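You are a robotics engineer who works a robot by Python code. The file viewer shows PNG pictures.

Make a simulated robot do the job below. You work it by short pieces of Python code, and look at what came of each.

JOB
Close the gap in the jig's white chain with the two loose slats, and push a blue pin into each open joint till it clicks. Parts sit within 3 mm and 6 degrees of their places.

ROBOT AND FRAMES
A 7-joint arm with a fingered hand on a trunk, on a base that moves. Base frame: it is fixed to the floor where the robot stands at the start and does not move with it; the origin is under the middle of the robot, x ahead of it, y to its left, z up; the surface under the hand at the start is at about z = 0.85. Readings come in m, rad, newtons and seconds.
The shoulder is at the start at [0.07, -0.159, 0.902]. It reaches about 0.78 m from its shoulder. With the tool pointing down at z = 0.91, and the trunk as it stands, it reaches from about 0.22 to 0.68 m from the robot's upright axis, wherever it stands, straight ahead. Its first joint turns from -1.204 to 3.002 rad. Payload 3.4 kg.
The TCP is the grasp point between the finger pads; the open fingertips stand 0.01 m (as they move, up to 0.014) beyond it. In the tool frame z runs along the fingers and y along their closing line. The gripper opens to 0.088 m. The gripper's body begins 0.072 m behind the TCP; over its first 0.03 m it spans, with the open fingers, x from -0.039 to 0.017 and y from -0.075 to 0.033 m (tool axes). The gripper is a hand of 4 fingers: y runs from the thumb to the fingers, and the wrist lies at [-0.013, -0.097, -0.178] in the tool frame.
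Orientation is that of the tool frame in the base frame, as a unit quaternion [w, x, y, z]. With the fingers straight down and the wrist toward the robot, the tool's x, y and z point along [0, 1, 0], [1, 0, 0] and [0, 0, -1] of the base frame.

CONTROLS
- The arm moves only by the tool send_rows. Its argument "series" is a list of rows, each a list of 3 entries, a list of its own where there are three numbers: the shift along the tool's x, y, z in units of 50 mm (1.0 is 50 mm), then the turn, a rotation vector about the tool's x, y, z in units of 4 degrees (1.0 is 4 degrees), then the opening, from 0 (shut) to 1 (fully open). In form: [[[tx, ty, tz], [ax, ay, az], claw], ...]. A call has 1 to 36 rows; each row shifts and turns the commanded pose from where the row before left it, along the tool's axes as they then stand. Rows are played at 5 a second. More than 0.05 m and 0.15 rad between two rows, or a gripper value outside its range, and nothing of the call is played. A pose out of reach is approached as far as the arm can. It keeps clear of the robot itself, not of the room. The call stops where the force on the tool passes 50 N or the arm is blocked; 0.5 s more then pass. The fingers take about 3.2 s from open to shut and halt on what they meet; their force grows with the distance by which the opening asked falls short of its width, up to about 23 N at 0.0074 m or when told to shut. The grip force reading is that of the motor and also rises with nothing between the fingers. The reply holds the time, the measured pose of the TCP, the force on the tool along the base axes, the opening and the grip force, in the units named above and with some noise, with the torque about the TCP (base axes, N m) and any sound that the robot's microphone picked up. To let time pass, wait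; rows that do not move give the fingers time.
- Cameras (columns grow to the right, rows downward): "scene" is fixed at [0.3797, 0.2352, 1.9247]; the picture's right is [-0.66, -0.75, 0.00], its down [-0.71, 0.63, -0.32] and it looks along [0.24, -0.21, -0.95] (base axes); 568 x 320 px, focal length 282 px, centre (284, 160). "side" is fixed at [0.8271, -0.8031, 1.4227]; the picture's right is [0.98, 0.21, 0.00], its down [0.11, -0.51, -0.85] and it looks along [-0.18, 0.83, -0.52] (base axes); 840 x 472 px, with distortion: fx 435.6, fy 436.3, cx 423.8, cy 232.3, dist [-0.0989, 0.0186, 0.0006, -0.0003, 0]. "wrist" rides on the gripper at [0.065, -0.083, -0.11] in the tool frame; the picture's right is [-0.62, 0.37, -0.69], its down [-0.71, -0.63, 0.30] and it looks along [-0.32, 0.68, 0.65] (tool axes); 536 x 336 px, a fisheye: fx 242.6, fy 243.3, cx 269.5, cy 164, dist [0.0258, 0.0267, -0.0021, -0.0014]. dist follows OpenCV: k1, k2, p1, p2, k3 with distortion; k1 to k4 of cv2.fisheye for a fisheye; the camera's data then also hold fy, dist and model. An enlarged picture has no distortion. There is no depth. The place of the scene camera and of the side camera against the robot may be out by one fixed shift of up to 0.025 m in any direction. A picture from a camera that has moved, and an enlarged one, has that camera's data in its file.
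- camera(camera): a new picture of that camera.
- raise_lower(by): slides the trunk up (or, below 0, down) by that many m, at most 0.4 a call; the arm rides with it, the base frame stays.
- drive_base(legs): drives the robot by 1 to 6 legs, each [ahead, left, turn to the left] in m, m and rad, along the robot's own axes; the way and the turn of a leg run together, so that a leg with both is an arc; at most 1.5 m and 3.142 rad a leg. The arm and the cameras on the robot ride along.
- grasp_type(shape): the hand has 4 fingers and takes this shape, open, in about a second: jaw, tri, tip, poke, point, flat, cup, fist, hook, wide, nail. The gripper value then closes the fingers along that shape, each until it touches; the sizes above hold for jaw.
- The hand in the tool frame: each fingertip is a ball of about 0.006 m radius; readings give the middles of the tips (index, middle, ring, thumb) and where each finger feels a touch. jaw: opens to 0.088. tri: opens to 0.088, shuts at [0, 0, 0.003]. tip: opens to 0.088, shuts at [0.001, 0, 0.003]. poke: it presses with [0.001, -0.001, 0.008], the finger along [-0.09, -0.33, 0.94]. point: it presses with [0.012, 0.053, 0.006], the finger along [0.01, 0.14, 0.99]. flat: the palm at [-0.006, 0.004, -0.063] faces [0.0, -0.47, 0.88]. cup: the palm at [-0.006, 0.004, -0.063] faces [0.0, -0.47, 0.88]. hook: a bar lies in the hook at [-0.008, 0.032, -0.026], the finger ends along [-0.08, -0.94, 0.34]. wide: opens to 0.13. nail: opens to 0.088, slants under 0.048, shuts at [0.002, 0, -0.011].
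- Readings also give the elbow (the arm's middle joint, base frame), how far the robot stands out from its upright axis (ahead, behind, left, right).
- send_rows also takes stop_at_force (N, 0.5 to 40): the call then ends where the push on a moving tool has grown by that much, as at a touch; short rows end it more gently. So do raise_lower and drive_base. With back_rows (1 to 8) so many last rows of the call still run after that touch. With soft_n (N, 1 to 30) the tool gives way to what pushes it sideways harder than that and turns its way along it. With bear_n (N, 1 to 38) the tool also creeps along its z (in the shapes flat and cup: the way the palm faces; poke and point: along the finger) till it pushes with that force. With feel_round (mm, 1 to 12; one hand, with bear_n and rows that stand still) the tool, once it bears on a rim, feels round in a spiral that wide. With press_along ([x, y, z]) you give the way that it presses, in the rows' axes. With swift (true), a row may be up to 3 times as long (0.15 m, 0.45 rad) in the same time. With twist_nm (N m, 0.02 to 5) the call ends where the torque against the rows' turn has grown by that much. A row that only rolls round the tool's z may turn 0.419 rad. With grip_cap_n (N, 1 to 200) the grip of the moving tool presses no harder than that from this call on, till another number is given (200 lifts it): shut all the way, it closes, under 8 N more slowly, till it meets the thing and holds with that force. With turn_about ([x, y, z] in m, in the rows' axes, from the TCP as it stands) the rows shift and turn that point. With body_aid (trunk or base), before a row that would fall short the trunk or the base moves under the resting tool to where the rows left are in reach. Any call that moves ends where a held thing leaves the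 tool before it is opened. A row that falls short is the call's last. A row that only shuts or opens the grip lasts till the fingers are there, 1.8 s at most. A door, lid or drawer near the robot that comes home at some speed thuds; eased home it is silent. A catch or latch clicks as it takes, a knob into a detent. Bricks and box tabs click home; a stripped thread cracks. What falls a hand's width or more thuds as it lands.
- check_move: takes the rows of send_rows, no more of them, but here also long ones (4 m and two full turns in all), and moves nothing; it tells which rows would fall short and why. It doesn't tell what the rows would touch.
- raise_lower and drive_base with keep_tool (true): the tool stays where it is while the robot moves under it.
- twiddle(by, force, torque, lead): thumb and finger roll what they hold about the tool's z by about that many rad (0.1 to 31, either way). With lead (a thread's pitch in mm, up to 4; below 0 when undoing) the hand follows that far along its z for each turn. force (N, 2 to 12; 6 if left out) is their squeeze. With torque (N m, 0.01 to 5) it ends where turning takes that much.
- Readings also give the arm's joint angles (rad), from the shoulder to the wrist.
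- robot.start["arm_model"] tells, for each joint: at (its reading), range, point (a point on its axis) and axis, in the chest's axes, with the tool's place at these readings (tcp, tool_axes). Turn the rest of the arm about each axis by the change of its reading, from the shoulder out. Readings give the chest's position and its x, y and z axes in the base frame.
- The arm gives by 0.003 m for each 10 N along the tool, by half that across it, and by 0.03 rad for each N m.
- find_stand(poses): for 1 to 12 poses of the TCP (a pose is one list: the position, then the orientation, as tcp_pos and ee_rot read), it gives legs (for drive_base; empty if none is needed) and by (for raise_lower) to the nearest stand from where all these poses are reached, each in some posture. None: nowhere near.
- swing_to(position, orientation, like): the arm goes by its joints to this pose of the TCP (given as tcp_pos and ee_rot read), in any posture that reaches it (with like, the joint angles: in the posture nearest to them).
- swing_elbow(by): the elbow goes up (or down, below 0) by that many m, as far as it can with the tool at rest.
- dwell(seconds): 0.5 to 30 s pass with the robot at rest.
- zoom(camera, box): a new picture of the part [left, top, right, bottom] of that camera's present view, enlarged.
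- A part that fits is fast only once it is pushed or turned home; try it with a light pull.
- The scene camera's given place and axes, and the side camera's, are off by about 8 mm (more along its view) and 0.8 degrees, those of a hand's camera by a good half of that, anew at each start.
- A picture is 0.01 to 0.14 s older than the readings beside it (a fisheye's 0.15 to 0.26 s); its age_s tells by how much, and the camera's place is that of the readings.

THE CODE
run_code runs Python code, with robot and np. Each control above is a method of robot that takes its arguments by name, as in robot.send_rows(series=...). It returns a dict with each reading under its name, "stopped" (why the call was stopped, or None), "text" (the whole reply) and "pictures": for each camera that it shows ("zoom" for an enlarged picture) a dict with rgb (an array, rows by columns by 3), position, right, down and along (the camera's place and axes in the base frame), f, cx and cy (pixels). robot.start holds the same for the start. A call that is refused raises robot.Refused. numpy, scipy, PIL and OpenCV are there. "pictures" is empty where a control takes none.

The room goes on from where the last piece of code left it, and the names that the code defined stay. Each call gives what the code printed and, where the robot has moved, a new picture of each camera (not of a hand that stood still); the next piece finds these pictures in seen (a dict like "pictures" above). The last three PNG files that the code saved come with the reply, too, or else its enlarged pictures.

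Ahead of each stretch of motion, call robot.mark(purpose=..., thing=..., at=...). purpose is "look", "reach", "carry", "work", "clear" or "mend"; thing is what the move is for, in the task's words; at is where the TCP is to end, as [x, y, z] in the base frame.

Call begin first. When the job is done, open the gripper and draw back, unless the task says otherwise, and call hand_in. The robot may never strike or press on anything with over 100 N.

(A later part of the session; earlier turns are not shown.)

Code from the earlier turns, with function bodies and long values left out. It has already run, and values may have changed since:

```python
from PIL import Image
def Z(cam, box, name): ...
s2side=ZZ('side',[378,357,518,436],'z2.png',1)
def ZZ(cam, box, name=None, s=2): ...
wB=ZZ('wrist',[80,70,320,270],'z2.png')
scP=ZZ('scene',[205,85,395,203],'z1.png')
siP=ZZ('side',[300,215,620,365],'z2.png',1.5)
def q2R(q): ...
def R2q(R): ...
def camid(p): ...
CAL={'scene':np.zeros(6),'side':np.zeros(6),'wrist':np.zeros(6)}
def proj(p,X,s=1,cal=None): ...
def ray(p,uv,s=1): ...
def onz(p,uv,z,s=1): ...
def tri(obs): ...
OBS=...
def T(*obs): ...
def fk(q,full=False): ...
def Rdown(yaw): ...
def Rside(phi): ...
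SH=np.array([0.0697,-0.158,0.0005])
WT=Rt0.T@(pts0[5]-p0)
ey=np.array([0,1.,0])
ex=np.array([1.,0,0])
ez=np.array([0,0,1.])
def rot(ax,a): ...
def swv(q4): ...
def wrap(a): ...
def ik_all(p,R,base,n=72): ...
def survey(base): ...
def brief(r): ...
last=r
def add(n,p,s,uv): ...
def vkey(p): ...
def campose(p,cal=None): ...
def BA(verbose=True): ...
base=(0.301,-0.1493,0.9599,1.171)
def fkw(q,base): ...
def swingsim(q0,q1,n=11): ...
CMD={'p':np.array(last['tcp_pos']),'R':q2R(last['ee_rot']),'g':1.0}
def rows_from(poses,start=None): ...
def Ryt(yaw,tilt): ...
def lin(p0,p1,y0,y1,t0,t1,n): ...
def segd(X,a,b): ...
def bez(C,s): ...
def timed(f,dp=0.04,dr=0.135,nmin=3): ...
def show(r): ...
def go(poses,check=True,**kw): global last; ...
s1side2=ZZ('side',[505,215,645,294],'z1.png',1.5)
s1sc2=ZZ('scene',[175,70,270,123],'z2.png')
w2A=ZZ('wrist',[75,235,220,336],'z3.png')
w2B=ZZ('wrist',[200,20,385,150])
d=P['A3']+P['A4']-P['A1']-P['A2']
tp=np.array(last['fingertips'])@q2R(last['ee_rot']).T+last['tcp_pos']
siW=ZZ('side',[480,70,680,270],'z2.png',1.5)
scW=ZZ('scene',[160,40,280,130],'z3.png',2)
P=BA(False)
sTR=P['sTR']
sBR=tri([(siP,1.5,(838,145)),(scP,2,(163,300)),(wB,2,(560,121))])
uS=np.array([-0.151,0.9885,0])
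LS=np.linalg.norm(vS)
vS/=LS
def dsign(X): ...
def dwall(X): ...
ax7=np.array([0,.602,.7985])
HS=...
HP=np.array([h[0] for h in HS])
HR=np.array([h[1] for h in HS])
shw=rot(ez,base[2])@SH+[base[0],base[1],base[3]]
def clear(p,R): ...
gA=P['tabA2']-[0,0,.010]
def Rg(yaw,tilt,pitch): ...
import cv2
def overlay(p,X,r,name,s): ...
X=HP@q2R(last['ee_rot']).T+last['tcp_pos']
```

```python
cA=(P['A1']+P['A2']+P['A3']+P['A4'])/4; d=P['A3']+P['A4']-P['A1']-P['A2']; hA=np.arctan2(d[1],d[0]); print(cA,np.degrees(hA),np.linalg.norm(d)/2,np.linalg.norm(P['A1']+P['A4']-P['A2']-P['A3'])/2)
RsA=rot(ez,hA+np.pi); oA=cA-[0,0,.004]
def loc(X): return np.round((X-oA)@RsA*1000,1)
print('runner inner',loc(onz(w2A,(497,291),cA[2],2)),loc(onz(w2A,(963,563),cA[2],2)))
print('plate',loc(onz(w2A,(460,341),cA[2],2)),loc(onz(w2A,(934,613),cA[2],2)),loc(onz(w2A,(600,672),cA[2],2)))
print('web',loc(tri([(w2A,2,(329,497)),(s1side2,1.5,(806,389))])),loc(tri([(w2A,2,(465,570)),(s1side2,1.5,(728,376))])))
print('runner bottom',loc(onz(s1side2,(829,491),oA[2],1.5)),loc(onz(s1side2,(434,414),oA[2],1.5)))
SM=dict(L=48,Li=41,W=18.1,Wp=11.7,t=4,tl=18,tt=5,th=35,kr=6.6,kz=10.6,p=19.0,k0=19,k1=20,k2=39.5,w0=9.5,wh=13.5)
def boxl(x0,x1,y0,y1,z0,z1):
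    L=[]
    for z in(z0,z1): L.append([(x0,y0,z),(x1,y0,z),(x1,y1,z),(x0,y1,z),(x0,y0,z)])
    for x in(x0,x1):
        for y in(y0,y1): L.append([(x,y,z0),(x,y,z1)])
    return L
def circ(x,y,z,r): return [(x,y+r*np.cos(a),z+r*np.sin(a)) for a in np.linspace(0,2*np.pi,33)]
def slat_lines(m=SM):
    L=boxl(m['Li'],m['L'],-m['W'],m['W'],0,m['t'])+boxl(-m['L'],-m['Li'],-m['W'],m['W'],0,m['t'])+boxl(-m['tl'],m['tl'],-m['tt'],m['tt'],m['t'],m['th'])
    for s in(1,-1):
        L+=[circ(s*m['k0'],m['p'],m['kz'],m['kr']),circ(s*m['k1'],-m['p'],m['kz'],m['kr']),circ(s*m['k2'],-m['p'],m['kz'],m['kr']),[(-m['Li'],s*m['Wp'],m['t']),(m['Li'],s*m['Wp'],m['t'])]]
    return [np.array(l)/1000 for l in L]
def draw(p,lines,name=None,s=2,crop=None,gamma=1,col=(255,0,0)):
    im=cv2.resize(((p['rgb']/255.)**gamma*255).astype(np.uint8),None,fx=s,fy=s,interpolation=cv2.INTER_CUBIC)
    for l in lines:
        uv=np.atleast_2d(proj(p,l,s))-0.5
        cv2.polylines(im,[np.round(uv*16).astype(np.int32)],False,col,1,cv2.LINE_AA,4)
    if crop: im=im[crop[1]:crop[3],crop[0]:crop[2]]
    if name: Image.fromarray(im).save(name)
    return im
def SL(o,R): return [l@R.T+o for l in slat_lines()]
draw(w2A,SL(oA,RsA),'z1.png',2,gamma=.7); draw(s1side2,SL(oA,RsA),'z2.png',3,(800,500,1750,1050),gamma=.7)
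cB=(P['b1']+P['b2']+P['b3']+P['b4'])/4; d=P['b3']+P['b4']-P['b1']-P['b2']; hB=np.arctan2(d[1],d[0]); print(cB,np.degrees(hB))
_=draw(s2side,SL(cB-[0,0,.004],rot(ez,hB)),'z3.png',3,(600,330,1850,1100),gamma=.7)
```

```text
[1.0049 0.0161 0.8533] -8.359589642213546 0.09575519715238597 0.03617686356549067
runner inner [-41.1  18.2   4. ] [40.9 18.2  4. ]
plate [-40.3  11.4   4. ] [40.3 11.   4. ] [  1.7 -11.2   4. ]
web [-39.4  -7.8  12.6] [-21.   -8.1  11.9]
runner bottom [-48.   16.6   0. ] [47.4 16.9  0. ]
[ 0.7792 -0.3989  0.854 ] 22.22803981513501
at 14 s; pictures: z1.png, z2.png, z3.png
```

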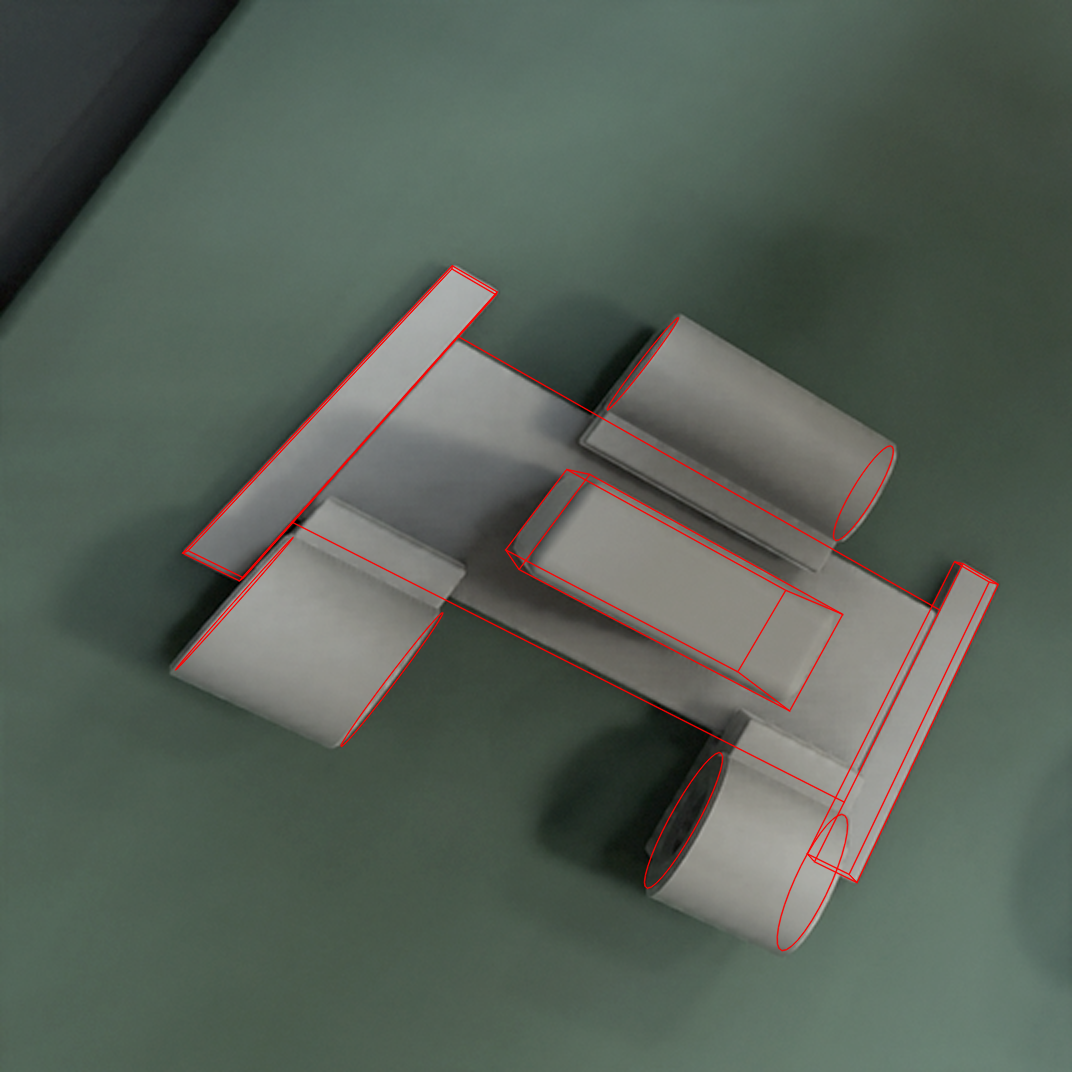

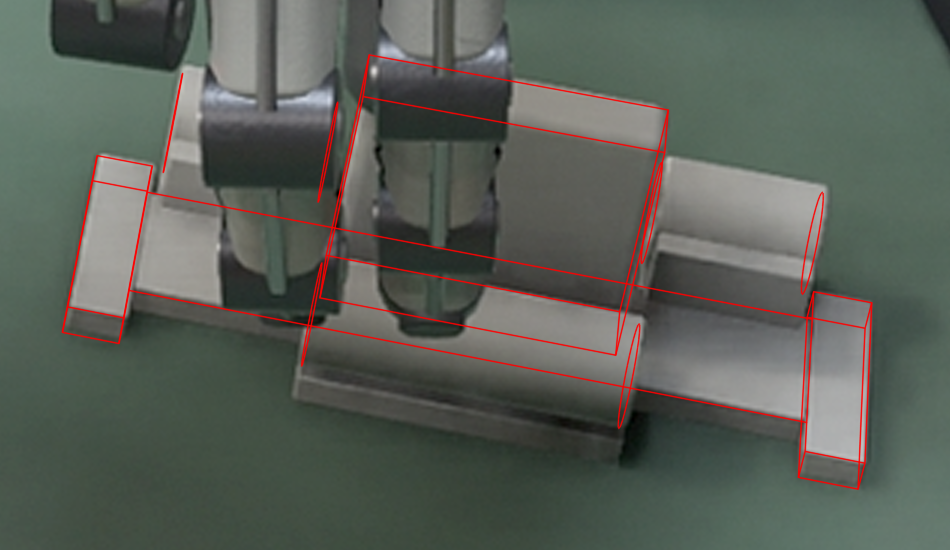

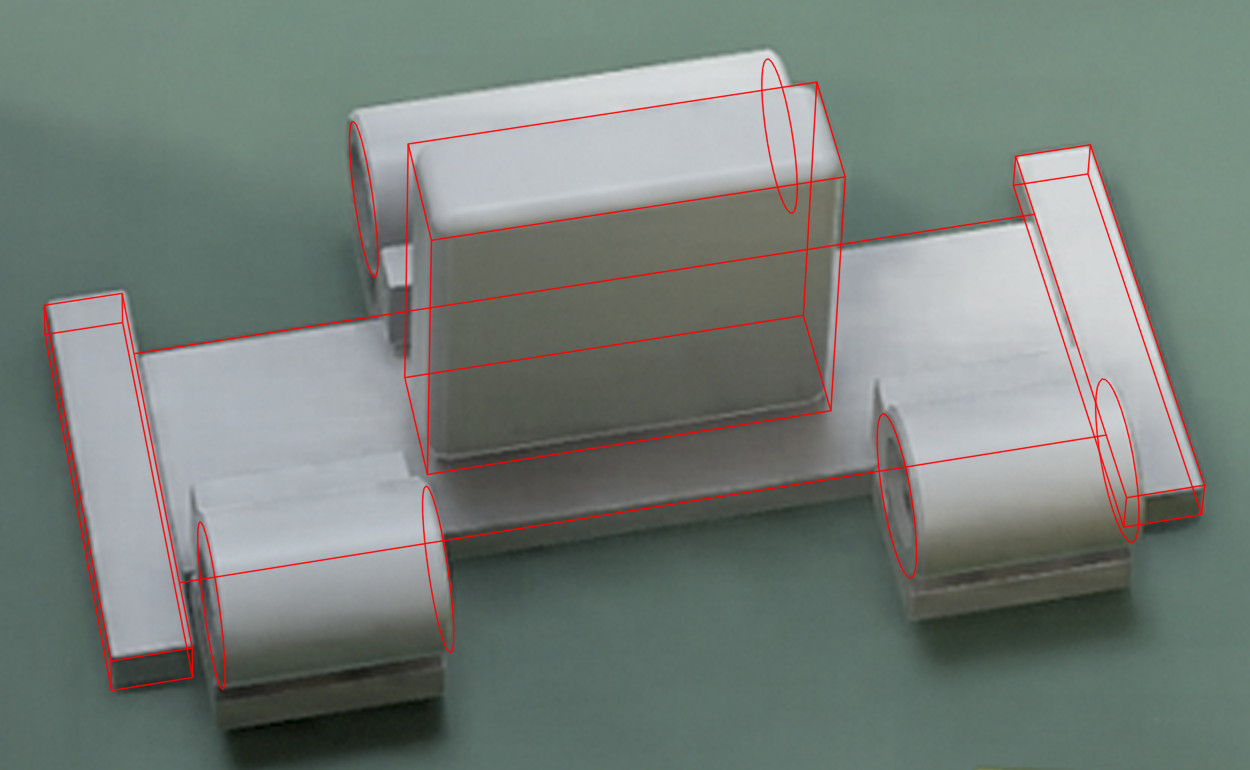

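```python
SM.update(kr=7,kz=11,k0=19.4,k1=20.3,k2=40,tl=17.5,Wp=11.2)
gA=oA+[0,0,.0305]
for dy in (15,20,25,30):
  for pit in (6,9,12):
    print(dy,pit,[ (tl,np.round(np.array(clear(gA,Rg(-98.4+dy,tl,pit)))*1000).astype(int).tolist()) for tl in (6,10,14,18)])
print({k:P[k] for k in ['boltN','boltF','runN','runF','rail1','rail2']})
uJ=P['boltF']-P['boltN']; uJ[2]=0; uJ/=np.linalg.norm(uJ); aJ=np.cross(uJ,ez); print(np.degrees(np.arctan2(aJ[1],aJ[0])))
oJ=(P['runN']+P['runF'])/2+aJ*.048-[0,0,.004]; print(oJ)
def lin3(p0,p1,a0,a1,n): return [(np.array(p0)+(np.array(p1)-p0)*s,Rg(*(np.array(a0)+(np.array(a1)-a0)*s)),0.3) for s in np.linspace(0,1,n+1)[1:]]
for tl,pit,yw in ((10,10,99),(10,10,110),(14,9,99),(14,9,110),(14,0,99)):
  for sl in (-.019,.019):
    a=(-76,tl,pit); J=oJ+uJ*sl+[0,0,.03]
    path=lin3(CMD['p'],gA,(-100,10,0),a,3)+lin3(gA,[.92,-.05,1.0],a,a,3)+lin3([.92,-.05,1.0],J+[0,0,.08],a,(yw,tl,pit),16)+lin3(J+[0,0,.08],J,(yw,tl,pit),(yw,tl,pit),3)
    print(tl,pit,yw,sl,robot.check_move(series=rows_from(path))['text'].split('\n')[0])
```

```text
15 6 [(6, [-15, 4, 574]), (10, [-9, 13, 563]), (14, [-3, 23, 552]), (18, [0, 32, 542])]
15 9 [(6, [-7, 4, 569]), (10, [-1, 14, 558]), (14, [4, 24, 547]), (18, [8, 34, 537])]
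15 12 [(6, [2, 5, 565]), (10, [8, 15, 553]), (14, [12, 25, 542]), (18, [16, 35, 531])]
20 6 [(6, [-9, 11, 567]), (10, [-3, 20, 555]), (14, [3, 29, 544]), (18, [7, 39, 534])]
20 9 [(6, [-1, 11, 563]), (10, [5, 20, 551]), (14, [10, 30, 540]), (18, [14, 40, 529])]
20 12 [(6, [7, 11, 559]), (10, [13, 21, 547]), (14, [18, 31, 536]), (18, [21, 41, 525])]
25 6 [(6, [-4, 18, 560]), (10, [3, 27, 548]), (14, [9, 36, 537]), (18, [14, 46, 526])]
25 9 [(6, [4, 17, 557]), (10, [10, 27, 545]), (14, [16, 37, 533]), (18, [14, 46, 522])]
25 12 [(6, [12, 17, 554]), (10, [18, 26, 542]), (14, [24, 36, 530]), (18, [16, 47, 518])]
30 6 [(6, [2, 25, 553]), (10, [9, 34, 541]), (14, [15, 44, 529]), (18, [8, 53, 518])]
30 9 [(6, [9, 24, 550]), (10, [16, 34, 538]), (14, [17, 43, 526]), (18, [9, 53, 515])]
30 12 [(6, [17, 23, 549]), (10, [24, 33, 536]), (14, [18, 42, 524]), (18, [12, 52, 513])]
{'boltN': array([0.6393, 0.2219, 0.9466]), 'boltF': array([0.5997, 0.485 , 0.9467]), 'runN': array([0.5425, 0.3024, 0.9034]), 'runF': array([0.531 , 0.3792, 0.9035]), 'rail1': array([0.554 , 0.1781, 0.902 ]), 'rail2': array([0.5599, 0.1789, 0.9022])}
8.554692147850067
[0.5842 0.348  0.8995]
10 10 99 -0.019 every row is in reach
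10 10 99 0.019 would fall short: row 22, 23, 24, 25 (row 22: joint 7 at its end (1 is at the shoulder); short by 0.007 m and 0.035 rad; another posture of the arm reaches the last pose; with body_aid the robot looks for a place from which the rows are in reach)
10 10 110 -0.019 would fall short: row 22, 23, 24, 25 (row 22: joint 7 at its end (1 is at the shoulder); short by 0.029 m and 0.192 rad; another posture of the arm reaches the last pose; with body_aid the robot looks for a place from which the rows are in reach)
10 10 110 0.019 would fall short: row 21, 22, 23, 24, 25 (row 21: joint 7 at its end (1 is at the shoulder); short by 0.004 m and 0.017 rad; another posture of the arm reaches the last pose; with body_aid the robot looks for a place from which the rows are in reach)
14 9 99 -0.019 would fall short: row 23, 24, 25 (row 23: joint 7 at its end (1 is at the shoulder); short by 0.004 m and 0.0 rad; another posture of the arm reaches the last pose; with body_aid the robot looks for a place from which the rows are in reach)
14 9 99 0.019 would fall short: row 22, 23, 24, 25 (row 22: joint 7 at its end (1 is at the shoulder); short by 0.012 m and 0.07 rad; another posture of the arm reaches the last pose; with body_aid the robot looks for a place from which the rows are in reach)
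14 9 110 -0.019 would fall short: row 22, 23, 24, 25 (row 22: joint 7 at its end (1 is at the shoulder); short by 0.031 m and 0.209 rad; another posture of the arm reaches the last pose; with body_aid the robot looks for a place from which the rows are in reach)
14 9 110 0.019 would fall short: row 21, 22, 23, 24, 25 (row 21: joint 7 at its end (1 is at the shoulder); short by 0.007 m and 0.052 rad; another posture of the arm reaches the last pose; with body_aid the robot looks for a place from which the rows are in reach)
14 0 99 -0.019 every row is in reach
14 0 99 0.019 every row is in reach
at 14 s; pictures: scene, wrist, side
```

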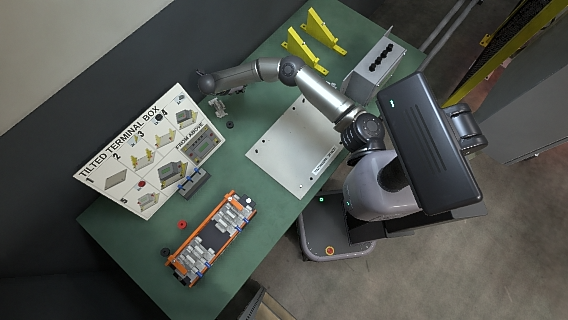

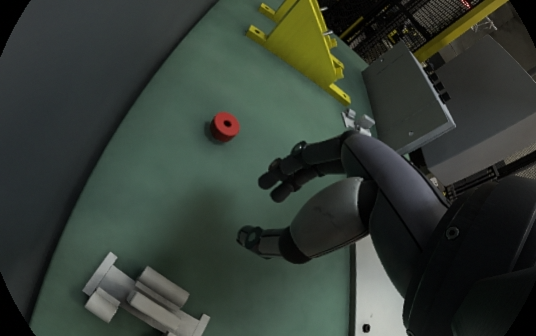

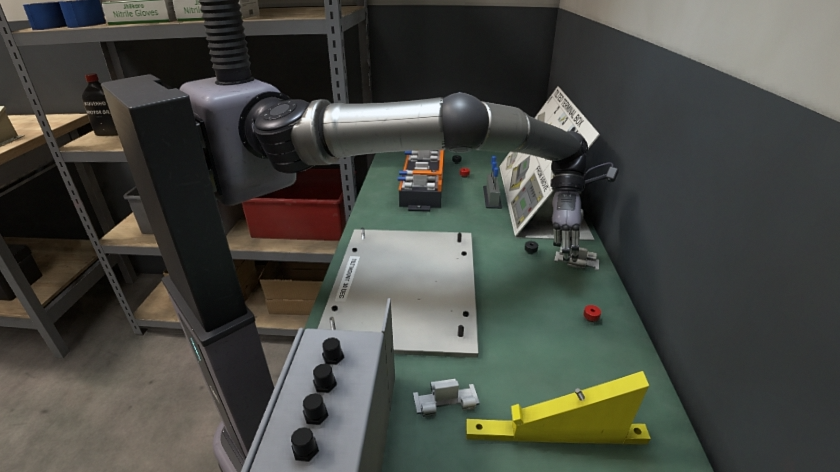

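```python
aA=np.array([-73.4,12,9]); RA=Rg(*aA); nA=RsA[:,1]
TIP=np.array([-0.0007,0,0.003])
def tcp_for(tipmid,R): return np.array(tipmid)-R@TIP
hovA=tcp_for(oA+nA*.0014+[0,0,.050],RA)
p0=CMD['p'].copy(); a0=np.array([-100,10,0])
path=timed(lambda s:(bez([p0,hovA+[-.005,-.015,.022],hovA],s),Rg(*(a0+(aA-a0)*min(1,1.5*s))),0.35-0.05*s),dp=0.02,dr=0.1)
print([np.round(np.array(clear(p,R))*1000).tolist() for p,R,g in path])
assert min(clear(p,R)[0] for p,R,g in path)>0.01
robot.mark(purpose='reach',thing='far loose slat',at=tcp_for(oA+[0,0,.0265],RA).tolist())
r=go(path); st3=r
```

```text
[[47.0, 29.0, 531.0], [45.0, 30.0, 530.0], [44.0, 31.0, 529.0], [39.0, 32.0, 527.0], [30.0, 35.0, 524.0], [22.0, 37.0, 522.0], [16.0, 38.0, 522.0], [15.0, 34.0, 530.0], [17.0, 32.0, 534.0]]
t 16.6 stopped: None tcp [1.0038, 0.0149, 0.9052] cmd [1.0049 0.0143 0.9023] rot err deg [ 0.19  0.14 -0.11]
  F [0.2, 0.6, -0.6] T [-0.02, -0.01, 0.03] w 0.0271 gf 0.0 q [1.791, 0.869, 0.791, 0.99, 1.536, 1.342, -0.717] elbow [0.749, -0.1375, 1.1935]
   fingertips: [[0.0069, 0.0191, 0.0029], [-0.0081, 0.0194, 0.0029], [-0.0213, -0.0061, -0.0458], [0.0001, -0.02, 0.003]]
   joints allow a turn about the tool's z of: [0.524, -3.316]
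at 17 s; pictures: scene, wrist, side
```

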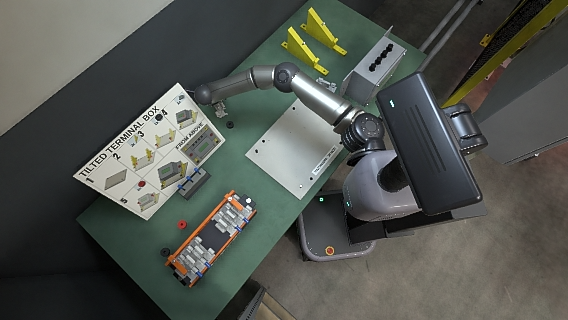

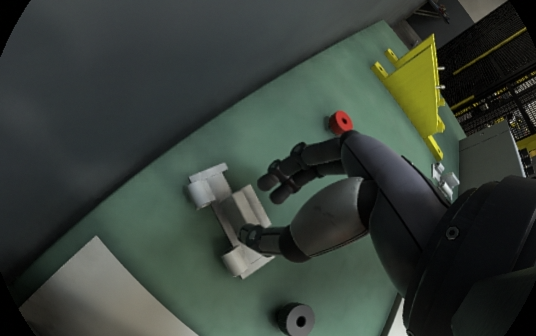

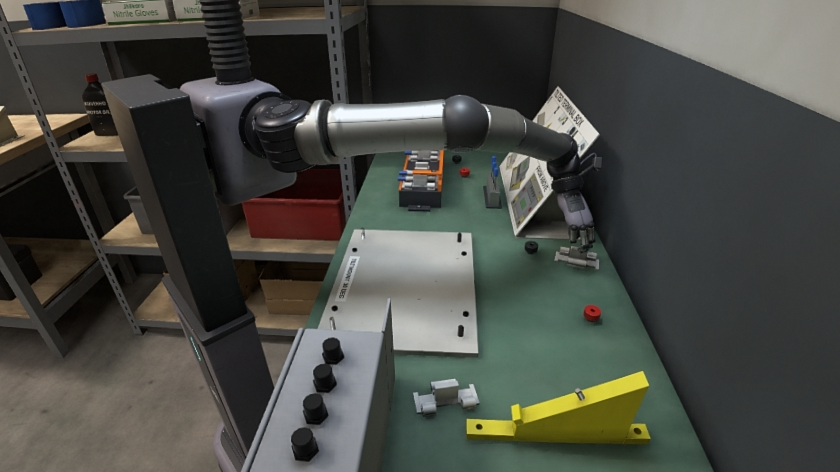

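```python
def balls(p,X,r=.006):
    o,R=campose(p); L=[]
    for x in X:
        d=x-o; d/=np.linalg.norm(d); e1=np.cross(d,[.3,.2,.9]); e1/=np.linalg.norm(e1); e2=np.cross(d,e1)
        L.append(np.array([x+r*(np.cos(a)*e1+np.sin(a)*e2) for a in np.linspace(0,2*np.pi,25)]))
    return L
def tipsw(r): return np.array(r['fingertips'])@q2R(r['ee_rot']).T+r['tcp_pos']
def ZQ(cam,box): return robot.zoom(camera=cam,box=box)['pictures']['zoom']
w3A=ZQ('wrist',[175,150,315,290]); draw(w3A,SL(oA,RsA)+balls(w3A,tipsw(last)),'z1.png',2,gamma=.7)
si3=ZQ('side',[505,205,645,284]); draw(si3,SL(oA,RsA)+balls(si3,tipsw(last)),'z2.png',3,(750,400,1800,1250),gamma=.7)
w3B=ZQ('wrist',[260,40,470,336]); draw(w3B,[],'z3.png',2,gamma=.7)
print(w3A['position'],w3B['position'],seen['wrist']['position'],proj(w3B,[P['nutR'],P['nutK'],P['yh']],2),proj(w3A,[P['A1'],P['A3'],P['A4']],2))
```

```text
[1.0213 0.0867 1.0357] [1.0213 0.0867 1.0357] [1.0213 0.0867 1.0357] [[368.2083 311.1931]
 [267.7221 872.9783]
 [663.5855 383.6141]] [[560.0784 942.2089]
 [443.1142  85.7999]
 [180.4059 188.4459]]
at 17 s; pictures: z1.png, z2.png, z3.png
```

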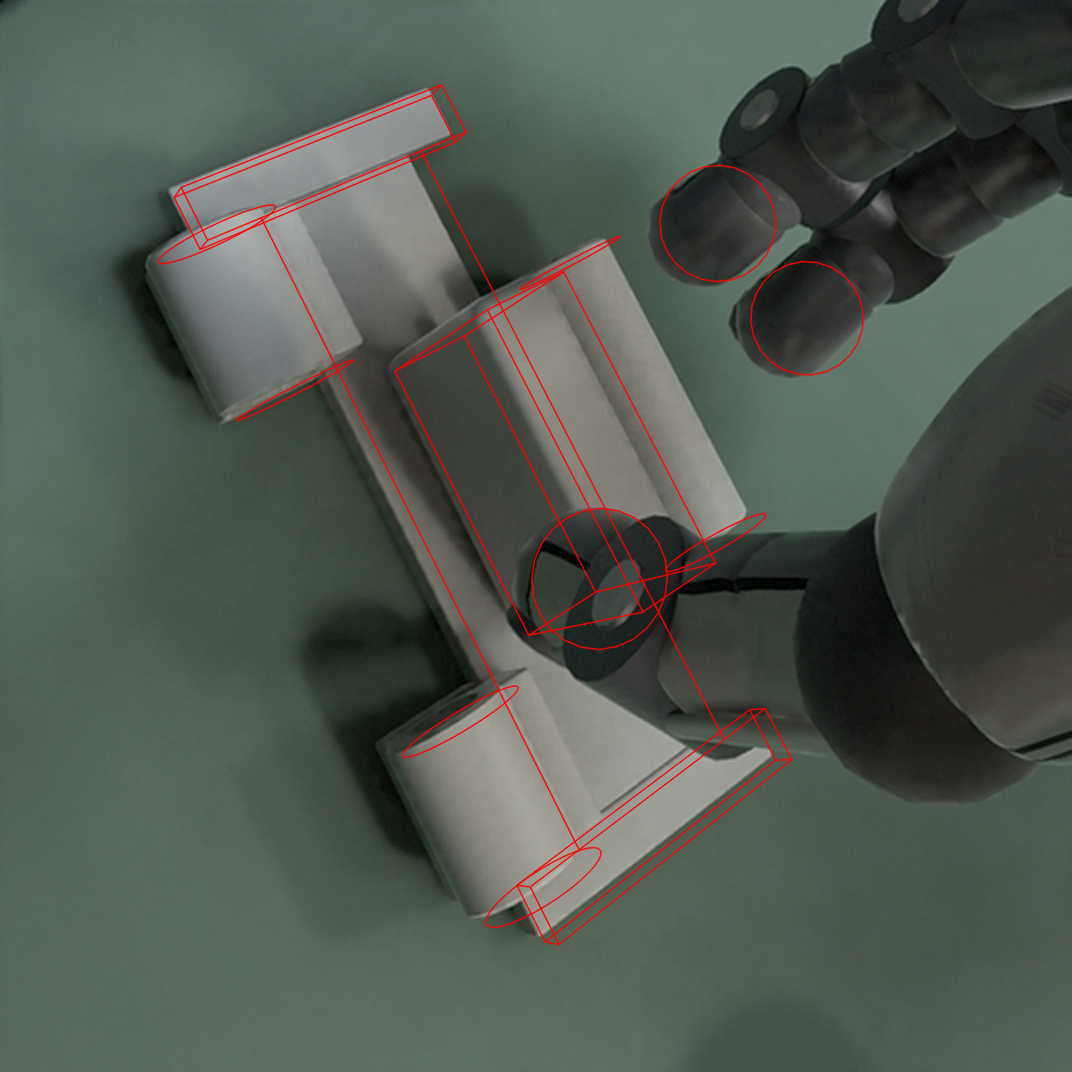

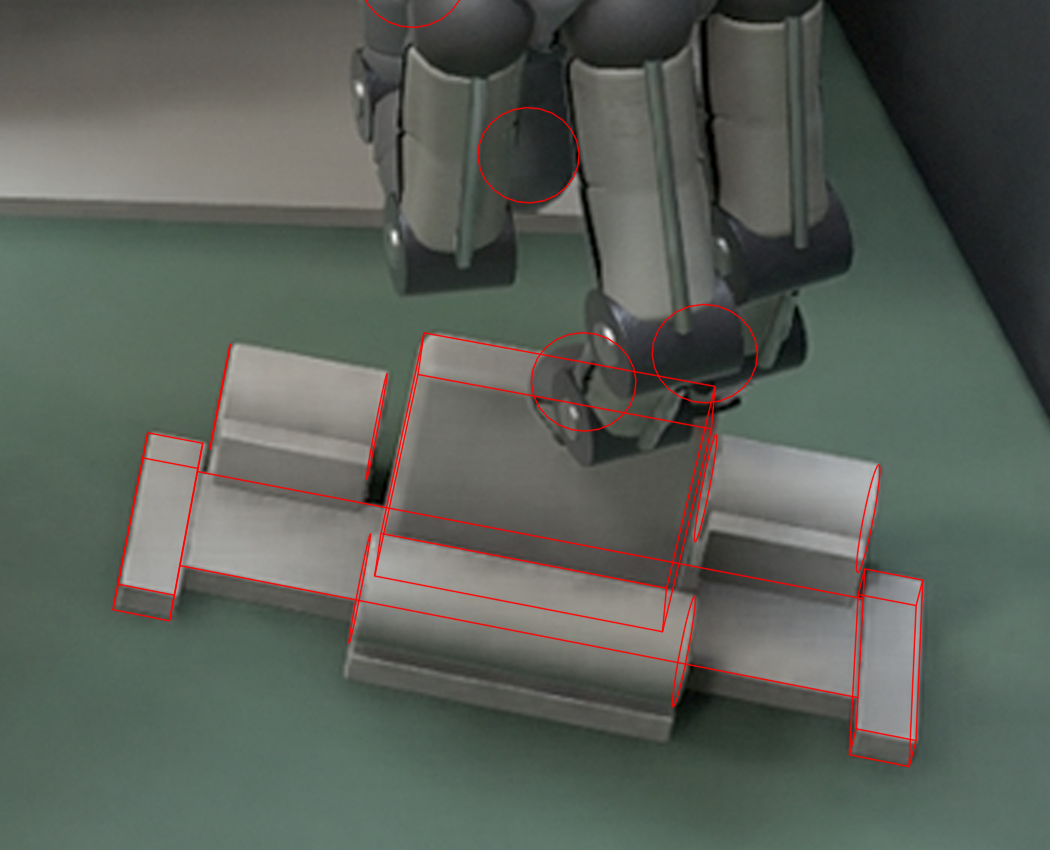

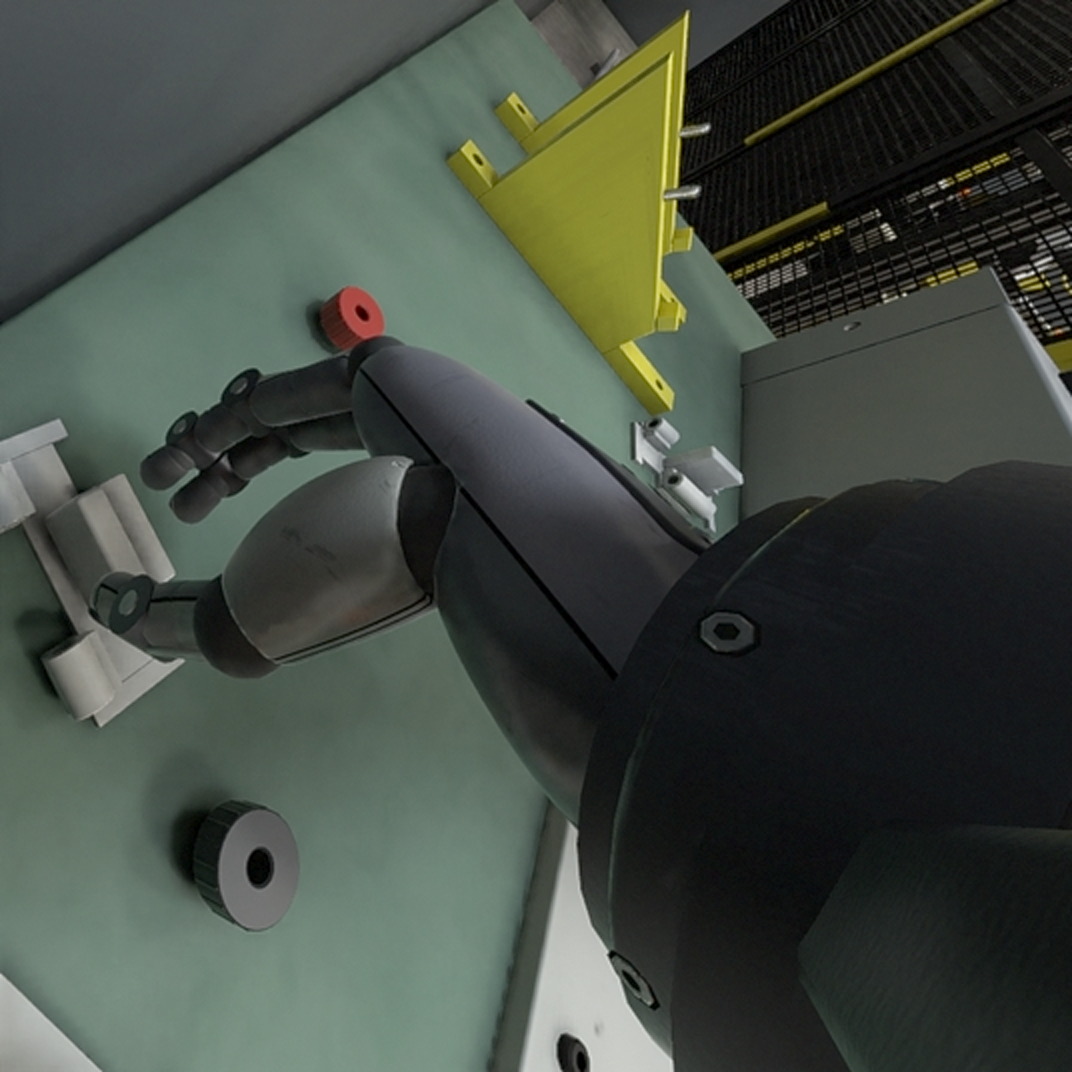

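```python
add('nutR',w3B,2,(362,313)); add('nutK',w3B,2,(260,868)); add('yh',w3B,2,(659,386)); add('S1',w3B,2,(578,1056))
add('A3',w3A,2,(430,87)); add('A4',w3A,2,(172,187)); add('A1',w3A,2,(543,935))
P=BA(False); print(CAL['wrist'],CAL['scene'],CAL['side'],CAL[vkey(w3A)],np.linalg.norm(P['boltN']-P['boltF'])/7)
cA=(P['A1']+P['A2']+P['A3']+P['A4'])/4; oA=cA-[0,0,.004]; print(oA)
print((tipsw(last)-oA)@RsA*1000)
def sync(): CMD['p']=np.array(last['tcp_pos'])
sync(); p0=CMD['p'].copy()
g1=tcp_for(oA+nA*.0014+[0,0,.029],RA); g2=tcp_for(oA+nA*.0005+[0,0,.027],RA); print(g1,clear(g2,RA))
r=go([(p0+(g1-p0)*s,RA,0.3) for s in (.25,.5,.75,1)],stop_at_force=4)
if not r['stopped']:
    r=go([(g1,RA,.22),(g1+(g2-g1)*.5,RA,.15),(g2,RA,.1),(g2,RA,0),(g2,RA,0)])
```

```text
[-0.0028 -0.0034 -0.0099 -0.0033 -0.0018  0.0031] [ 0.0138 -0.0061  0.0085  0.0051  0.0121  0.0006] [ 0.0053  0.0166 -0.0107 -0.0053 -0.002   0.0022] [ 0.0008 -0.0001 -0.0014  0.0001  0.0008 -0.0005] 0.03810928091945994
[1.0057 0.0164 0.8482]
[[-13.3287  15.1402  52.6156]
 [ -0.1387  21.5606  49.4701]
 [ 28.6468  15.7386  97.7783]
 [ 10.0626 -16.584   57.2507]]
[1.0057 0.0146 0.8803] (np.float64(0.013454558287947095), np.float64(0.03083517250587375), np.float64(0.5395003044286685))
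t 18.4 stopped: stopped in row 4: the force on the tool changed by as much as was asked; the commanded pose now lies on the row's line, as far along as the tool got tcp [1.005, 0.0147, 0.8816] cmd [1.0057 0.0146 0.8803] rot err deg [ 0.21  0.03 -0.12]
  F [1.3, -0.8, 1.3] T [0.02, 0.02, 0.0] w 0.0266 gf 0.1 q [1.728, 0.85, 0.792, 0.948, 1.548, 1.297, -0.714] elbow [0.7452, -0.1306, 1.1815]
   fingertips: [[0.0069, 0.0191, 0.0029], [-0.0067, 0.0182, 0.0034], [-0.0213, -0.0061, -0.0458], [0.0001, -0.02, 0.003]]
   touch: [-, [-0.0106, 0.017, 0.0096], -, -]
   joints allow a turn about the tool's z of: [0.349, -3.142]
   stopped in row 4: the force on the tool changed by as much as was asked; the commanded pose now lies on the row's line, as far along as the tool got
at 18 s; pictures: scene, wrist, side
```

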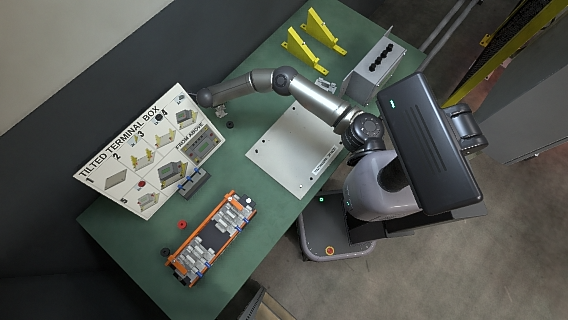

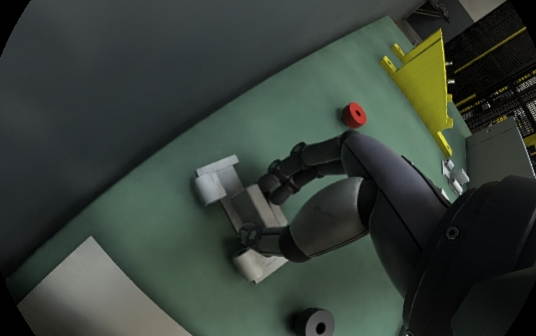

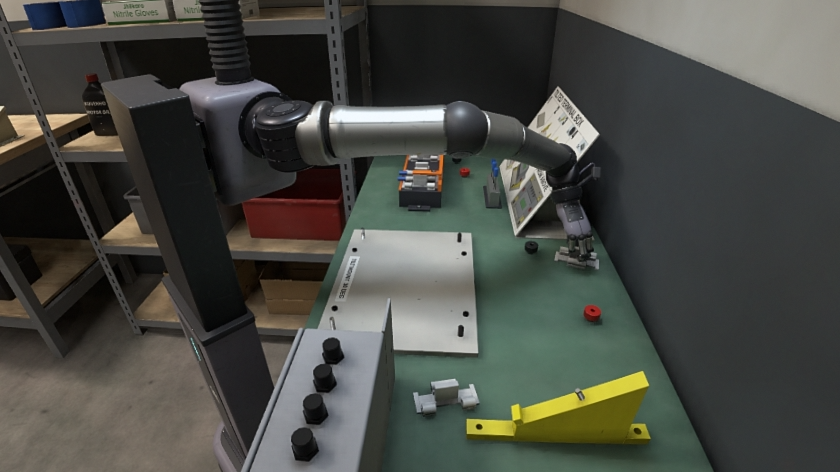

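```python
Xc=q2R(last['ee_rot'])@[-0.0106,0.017,0.0096]+last['tcp_pos']; print(Xc,(Xc-oA)@RsA*1000); print((tipsw(last)-oA)@RsA*1000)
g1=CMD['p'].copy(); Rc=CMD['R']; dz=np.array([0,0,-.002])
r=go([(g1,Rc,.24),(g1,Rc,.18),(g1+dz*.5,Rc,.15),(g1+dz,Rc,.1),(g1+dz,Rc,0),(g1+dz,Rc,0)])
w4=ZQ('wrist',[175,145,320,290]); draw(w4,balls(w4,tipsw(last)),'z1.png',2,gamma=.7)
si4=ZQ('side',[505,205,645,284]); _=draw(si4,[],'z2.png',3,(750,400,1800,1250),gamma=.7)
```

```text
[ 1.0018 -0.0021  0.8675] [ 1.1184 18.936  19.2484]
[[-14.5508  15.1639  29.0361]
 [ -2.1354  19.8314  25.8591]
 [ 27.5103  15.7806  74.1189]
 [  8.8433 -16.562   33.6454]]
t 20.0 stopped: None tcp [1.0047, 0.013, 0.8814] cmd [1.005  0.0147 0.8796] rot err deg [-0.11 -0.02 -0.01]
  F [0.1, -0.2, 4.4] T [-0.1, 0.0, -0.02] w 0.0123 gf 22.8 q [1.723, 0.846, 0.794, 0.941, 1.55, 1.295, -0.714] elbow [0.7439, -0.1299, 1.1813]
   mean force: [0.09, -0.14, 3.1]
   fingertips: [[0.0084, 0.0101, 0.0017], [-0.0071, 0.0097, 0.0011], [-0.021, -0.0054, -0.0538], [0.0012, -0.0069, 0.0007]]
   touch: [[0.008, 0.0075, 0.0027], [-0.0077, 0.007, 0.003], -, [0.0005, -0.0034, 0.0001]]
   joints allow a turn about the tool's z of: [0.349, -3.142]
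at 20 s; pictures: scene, wrist, side, z1.png, z2.png
```

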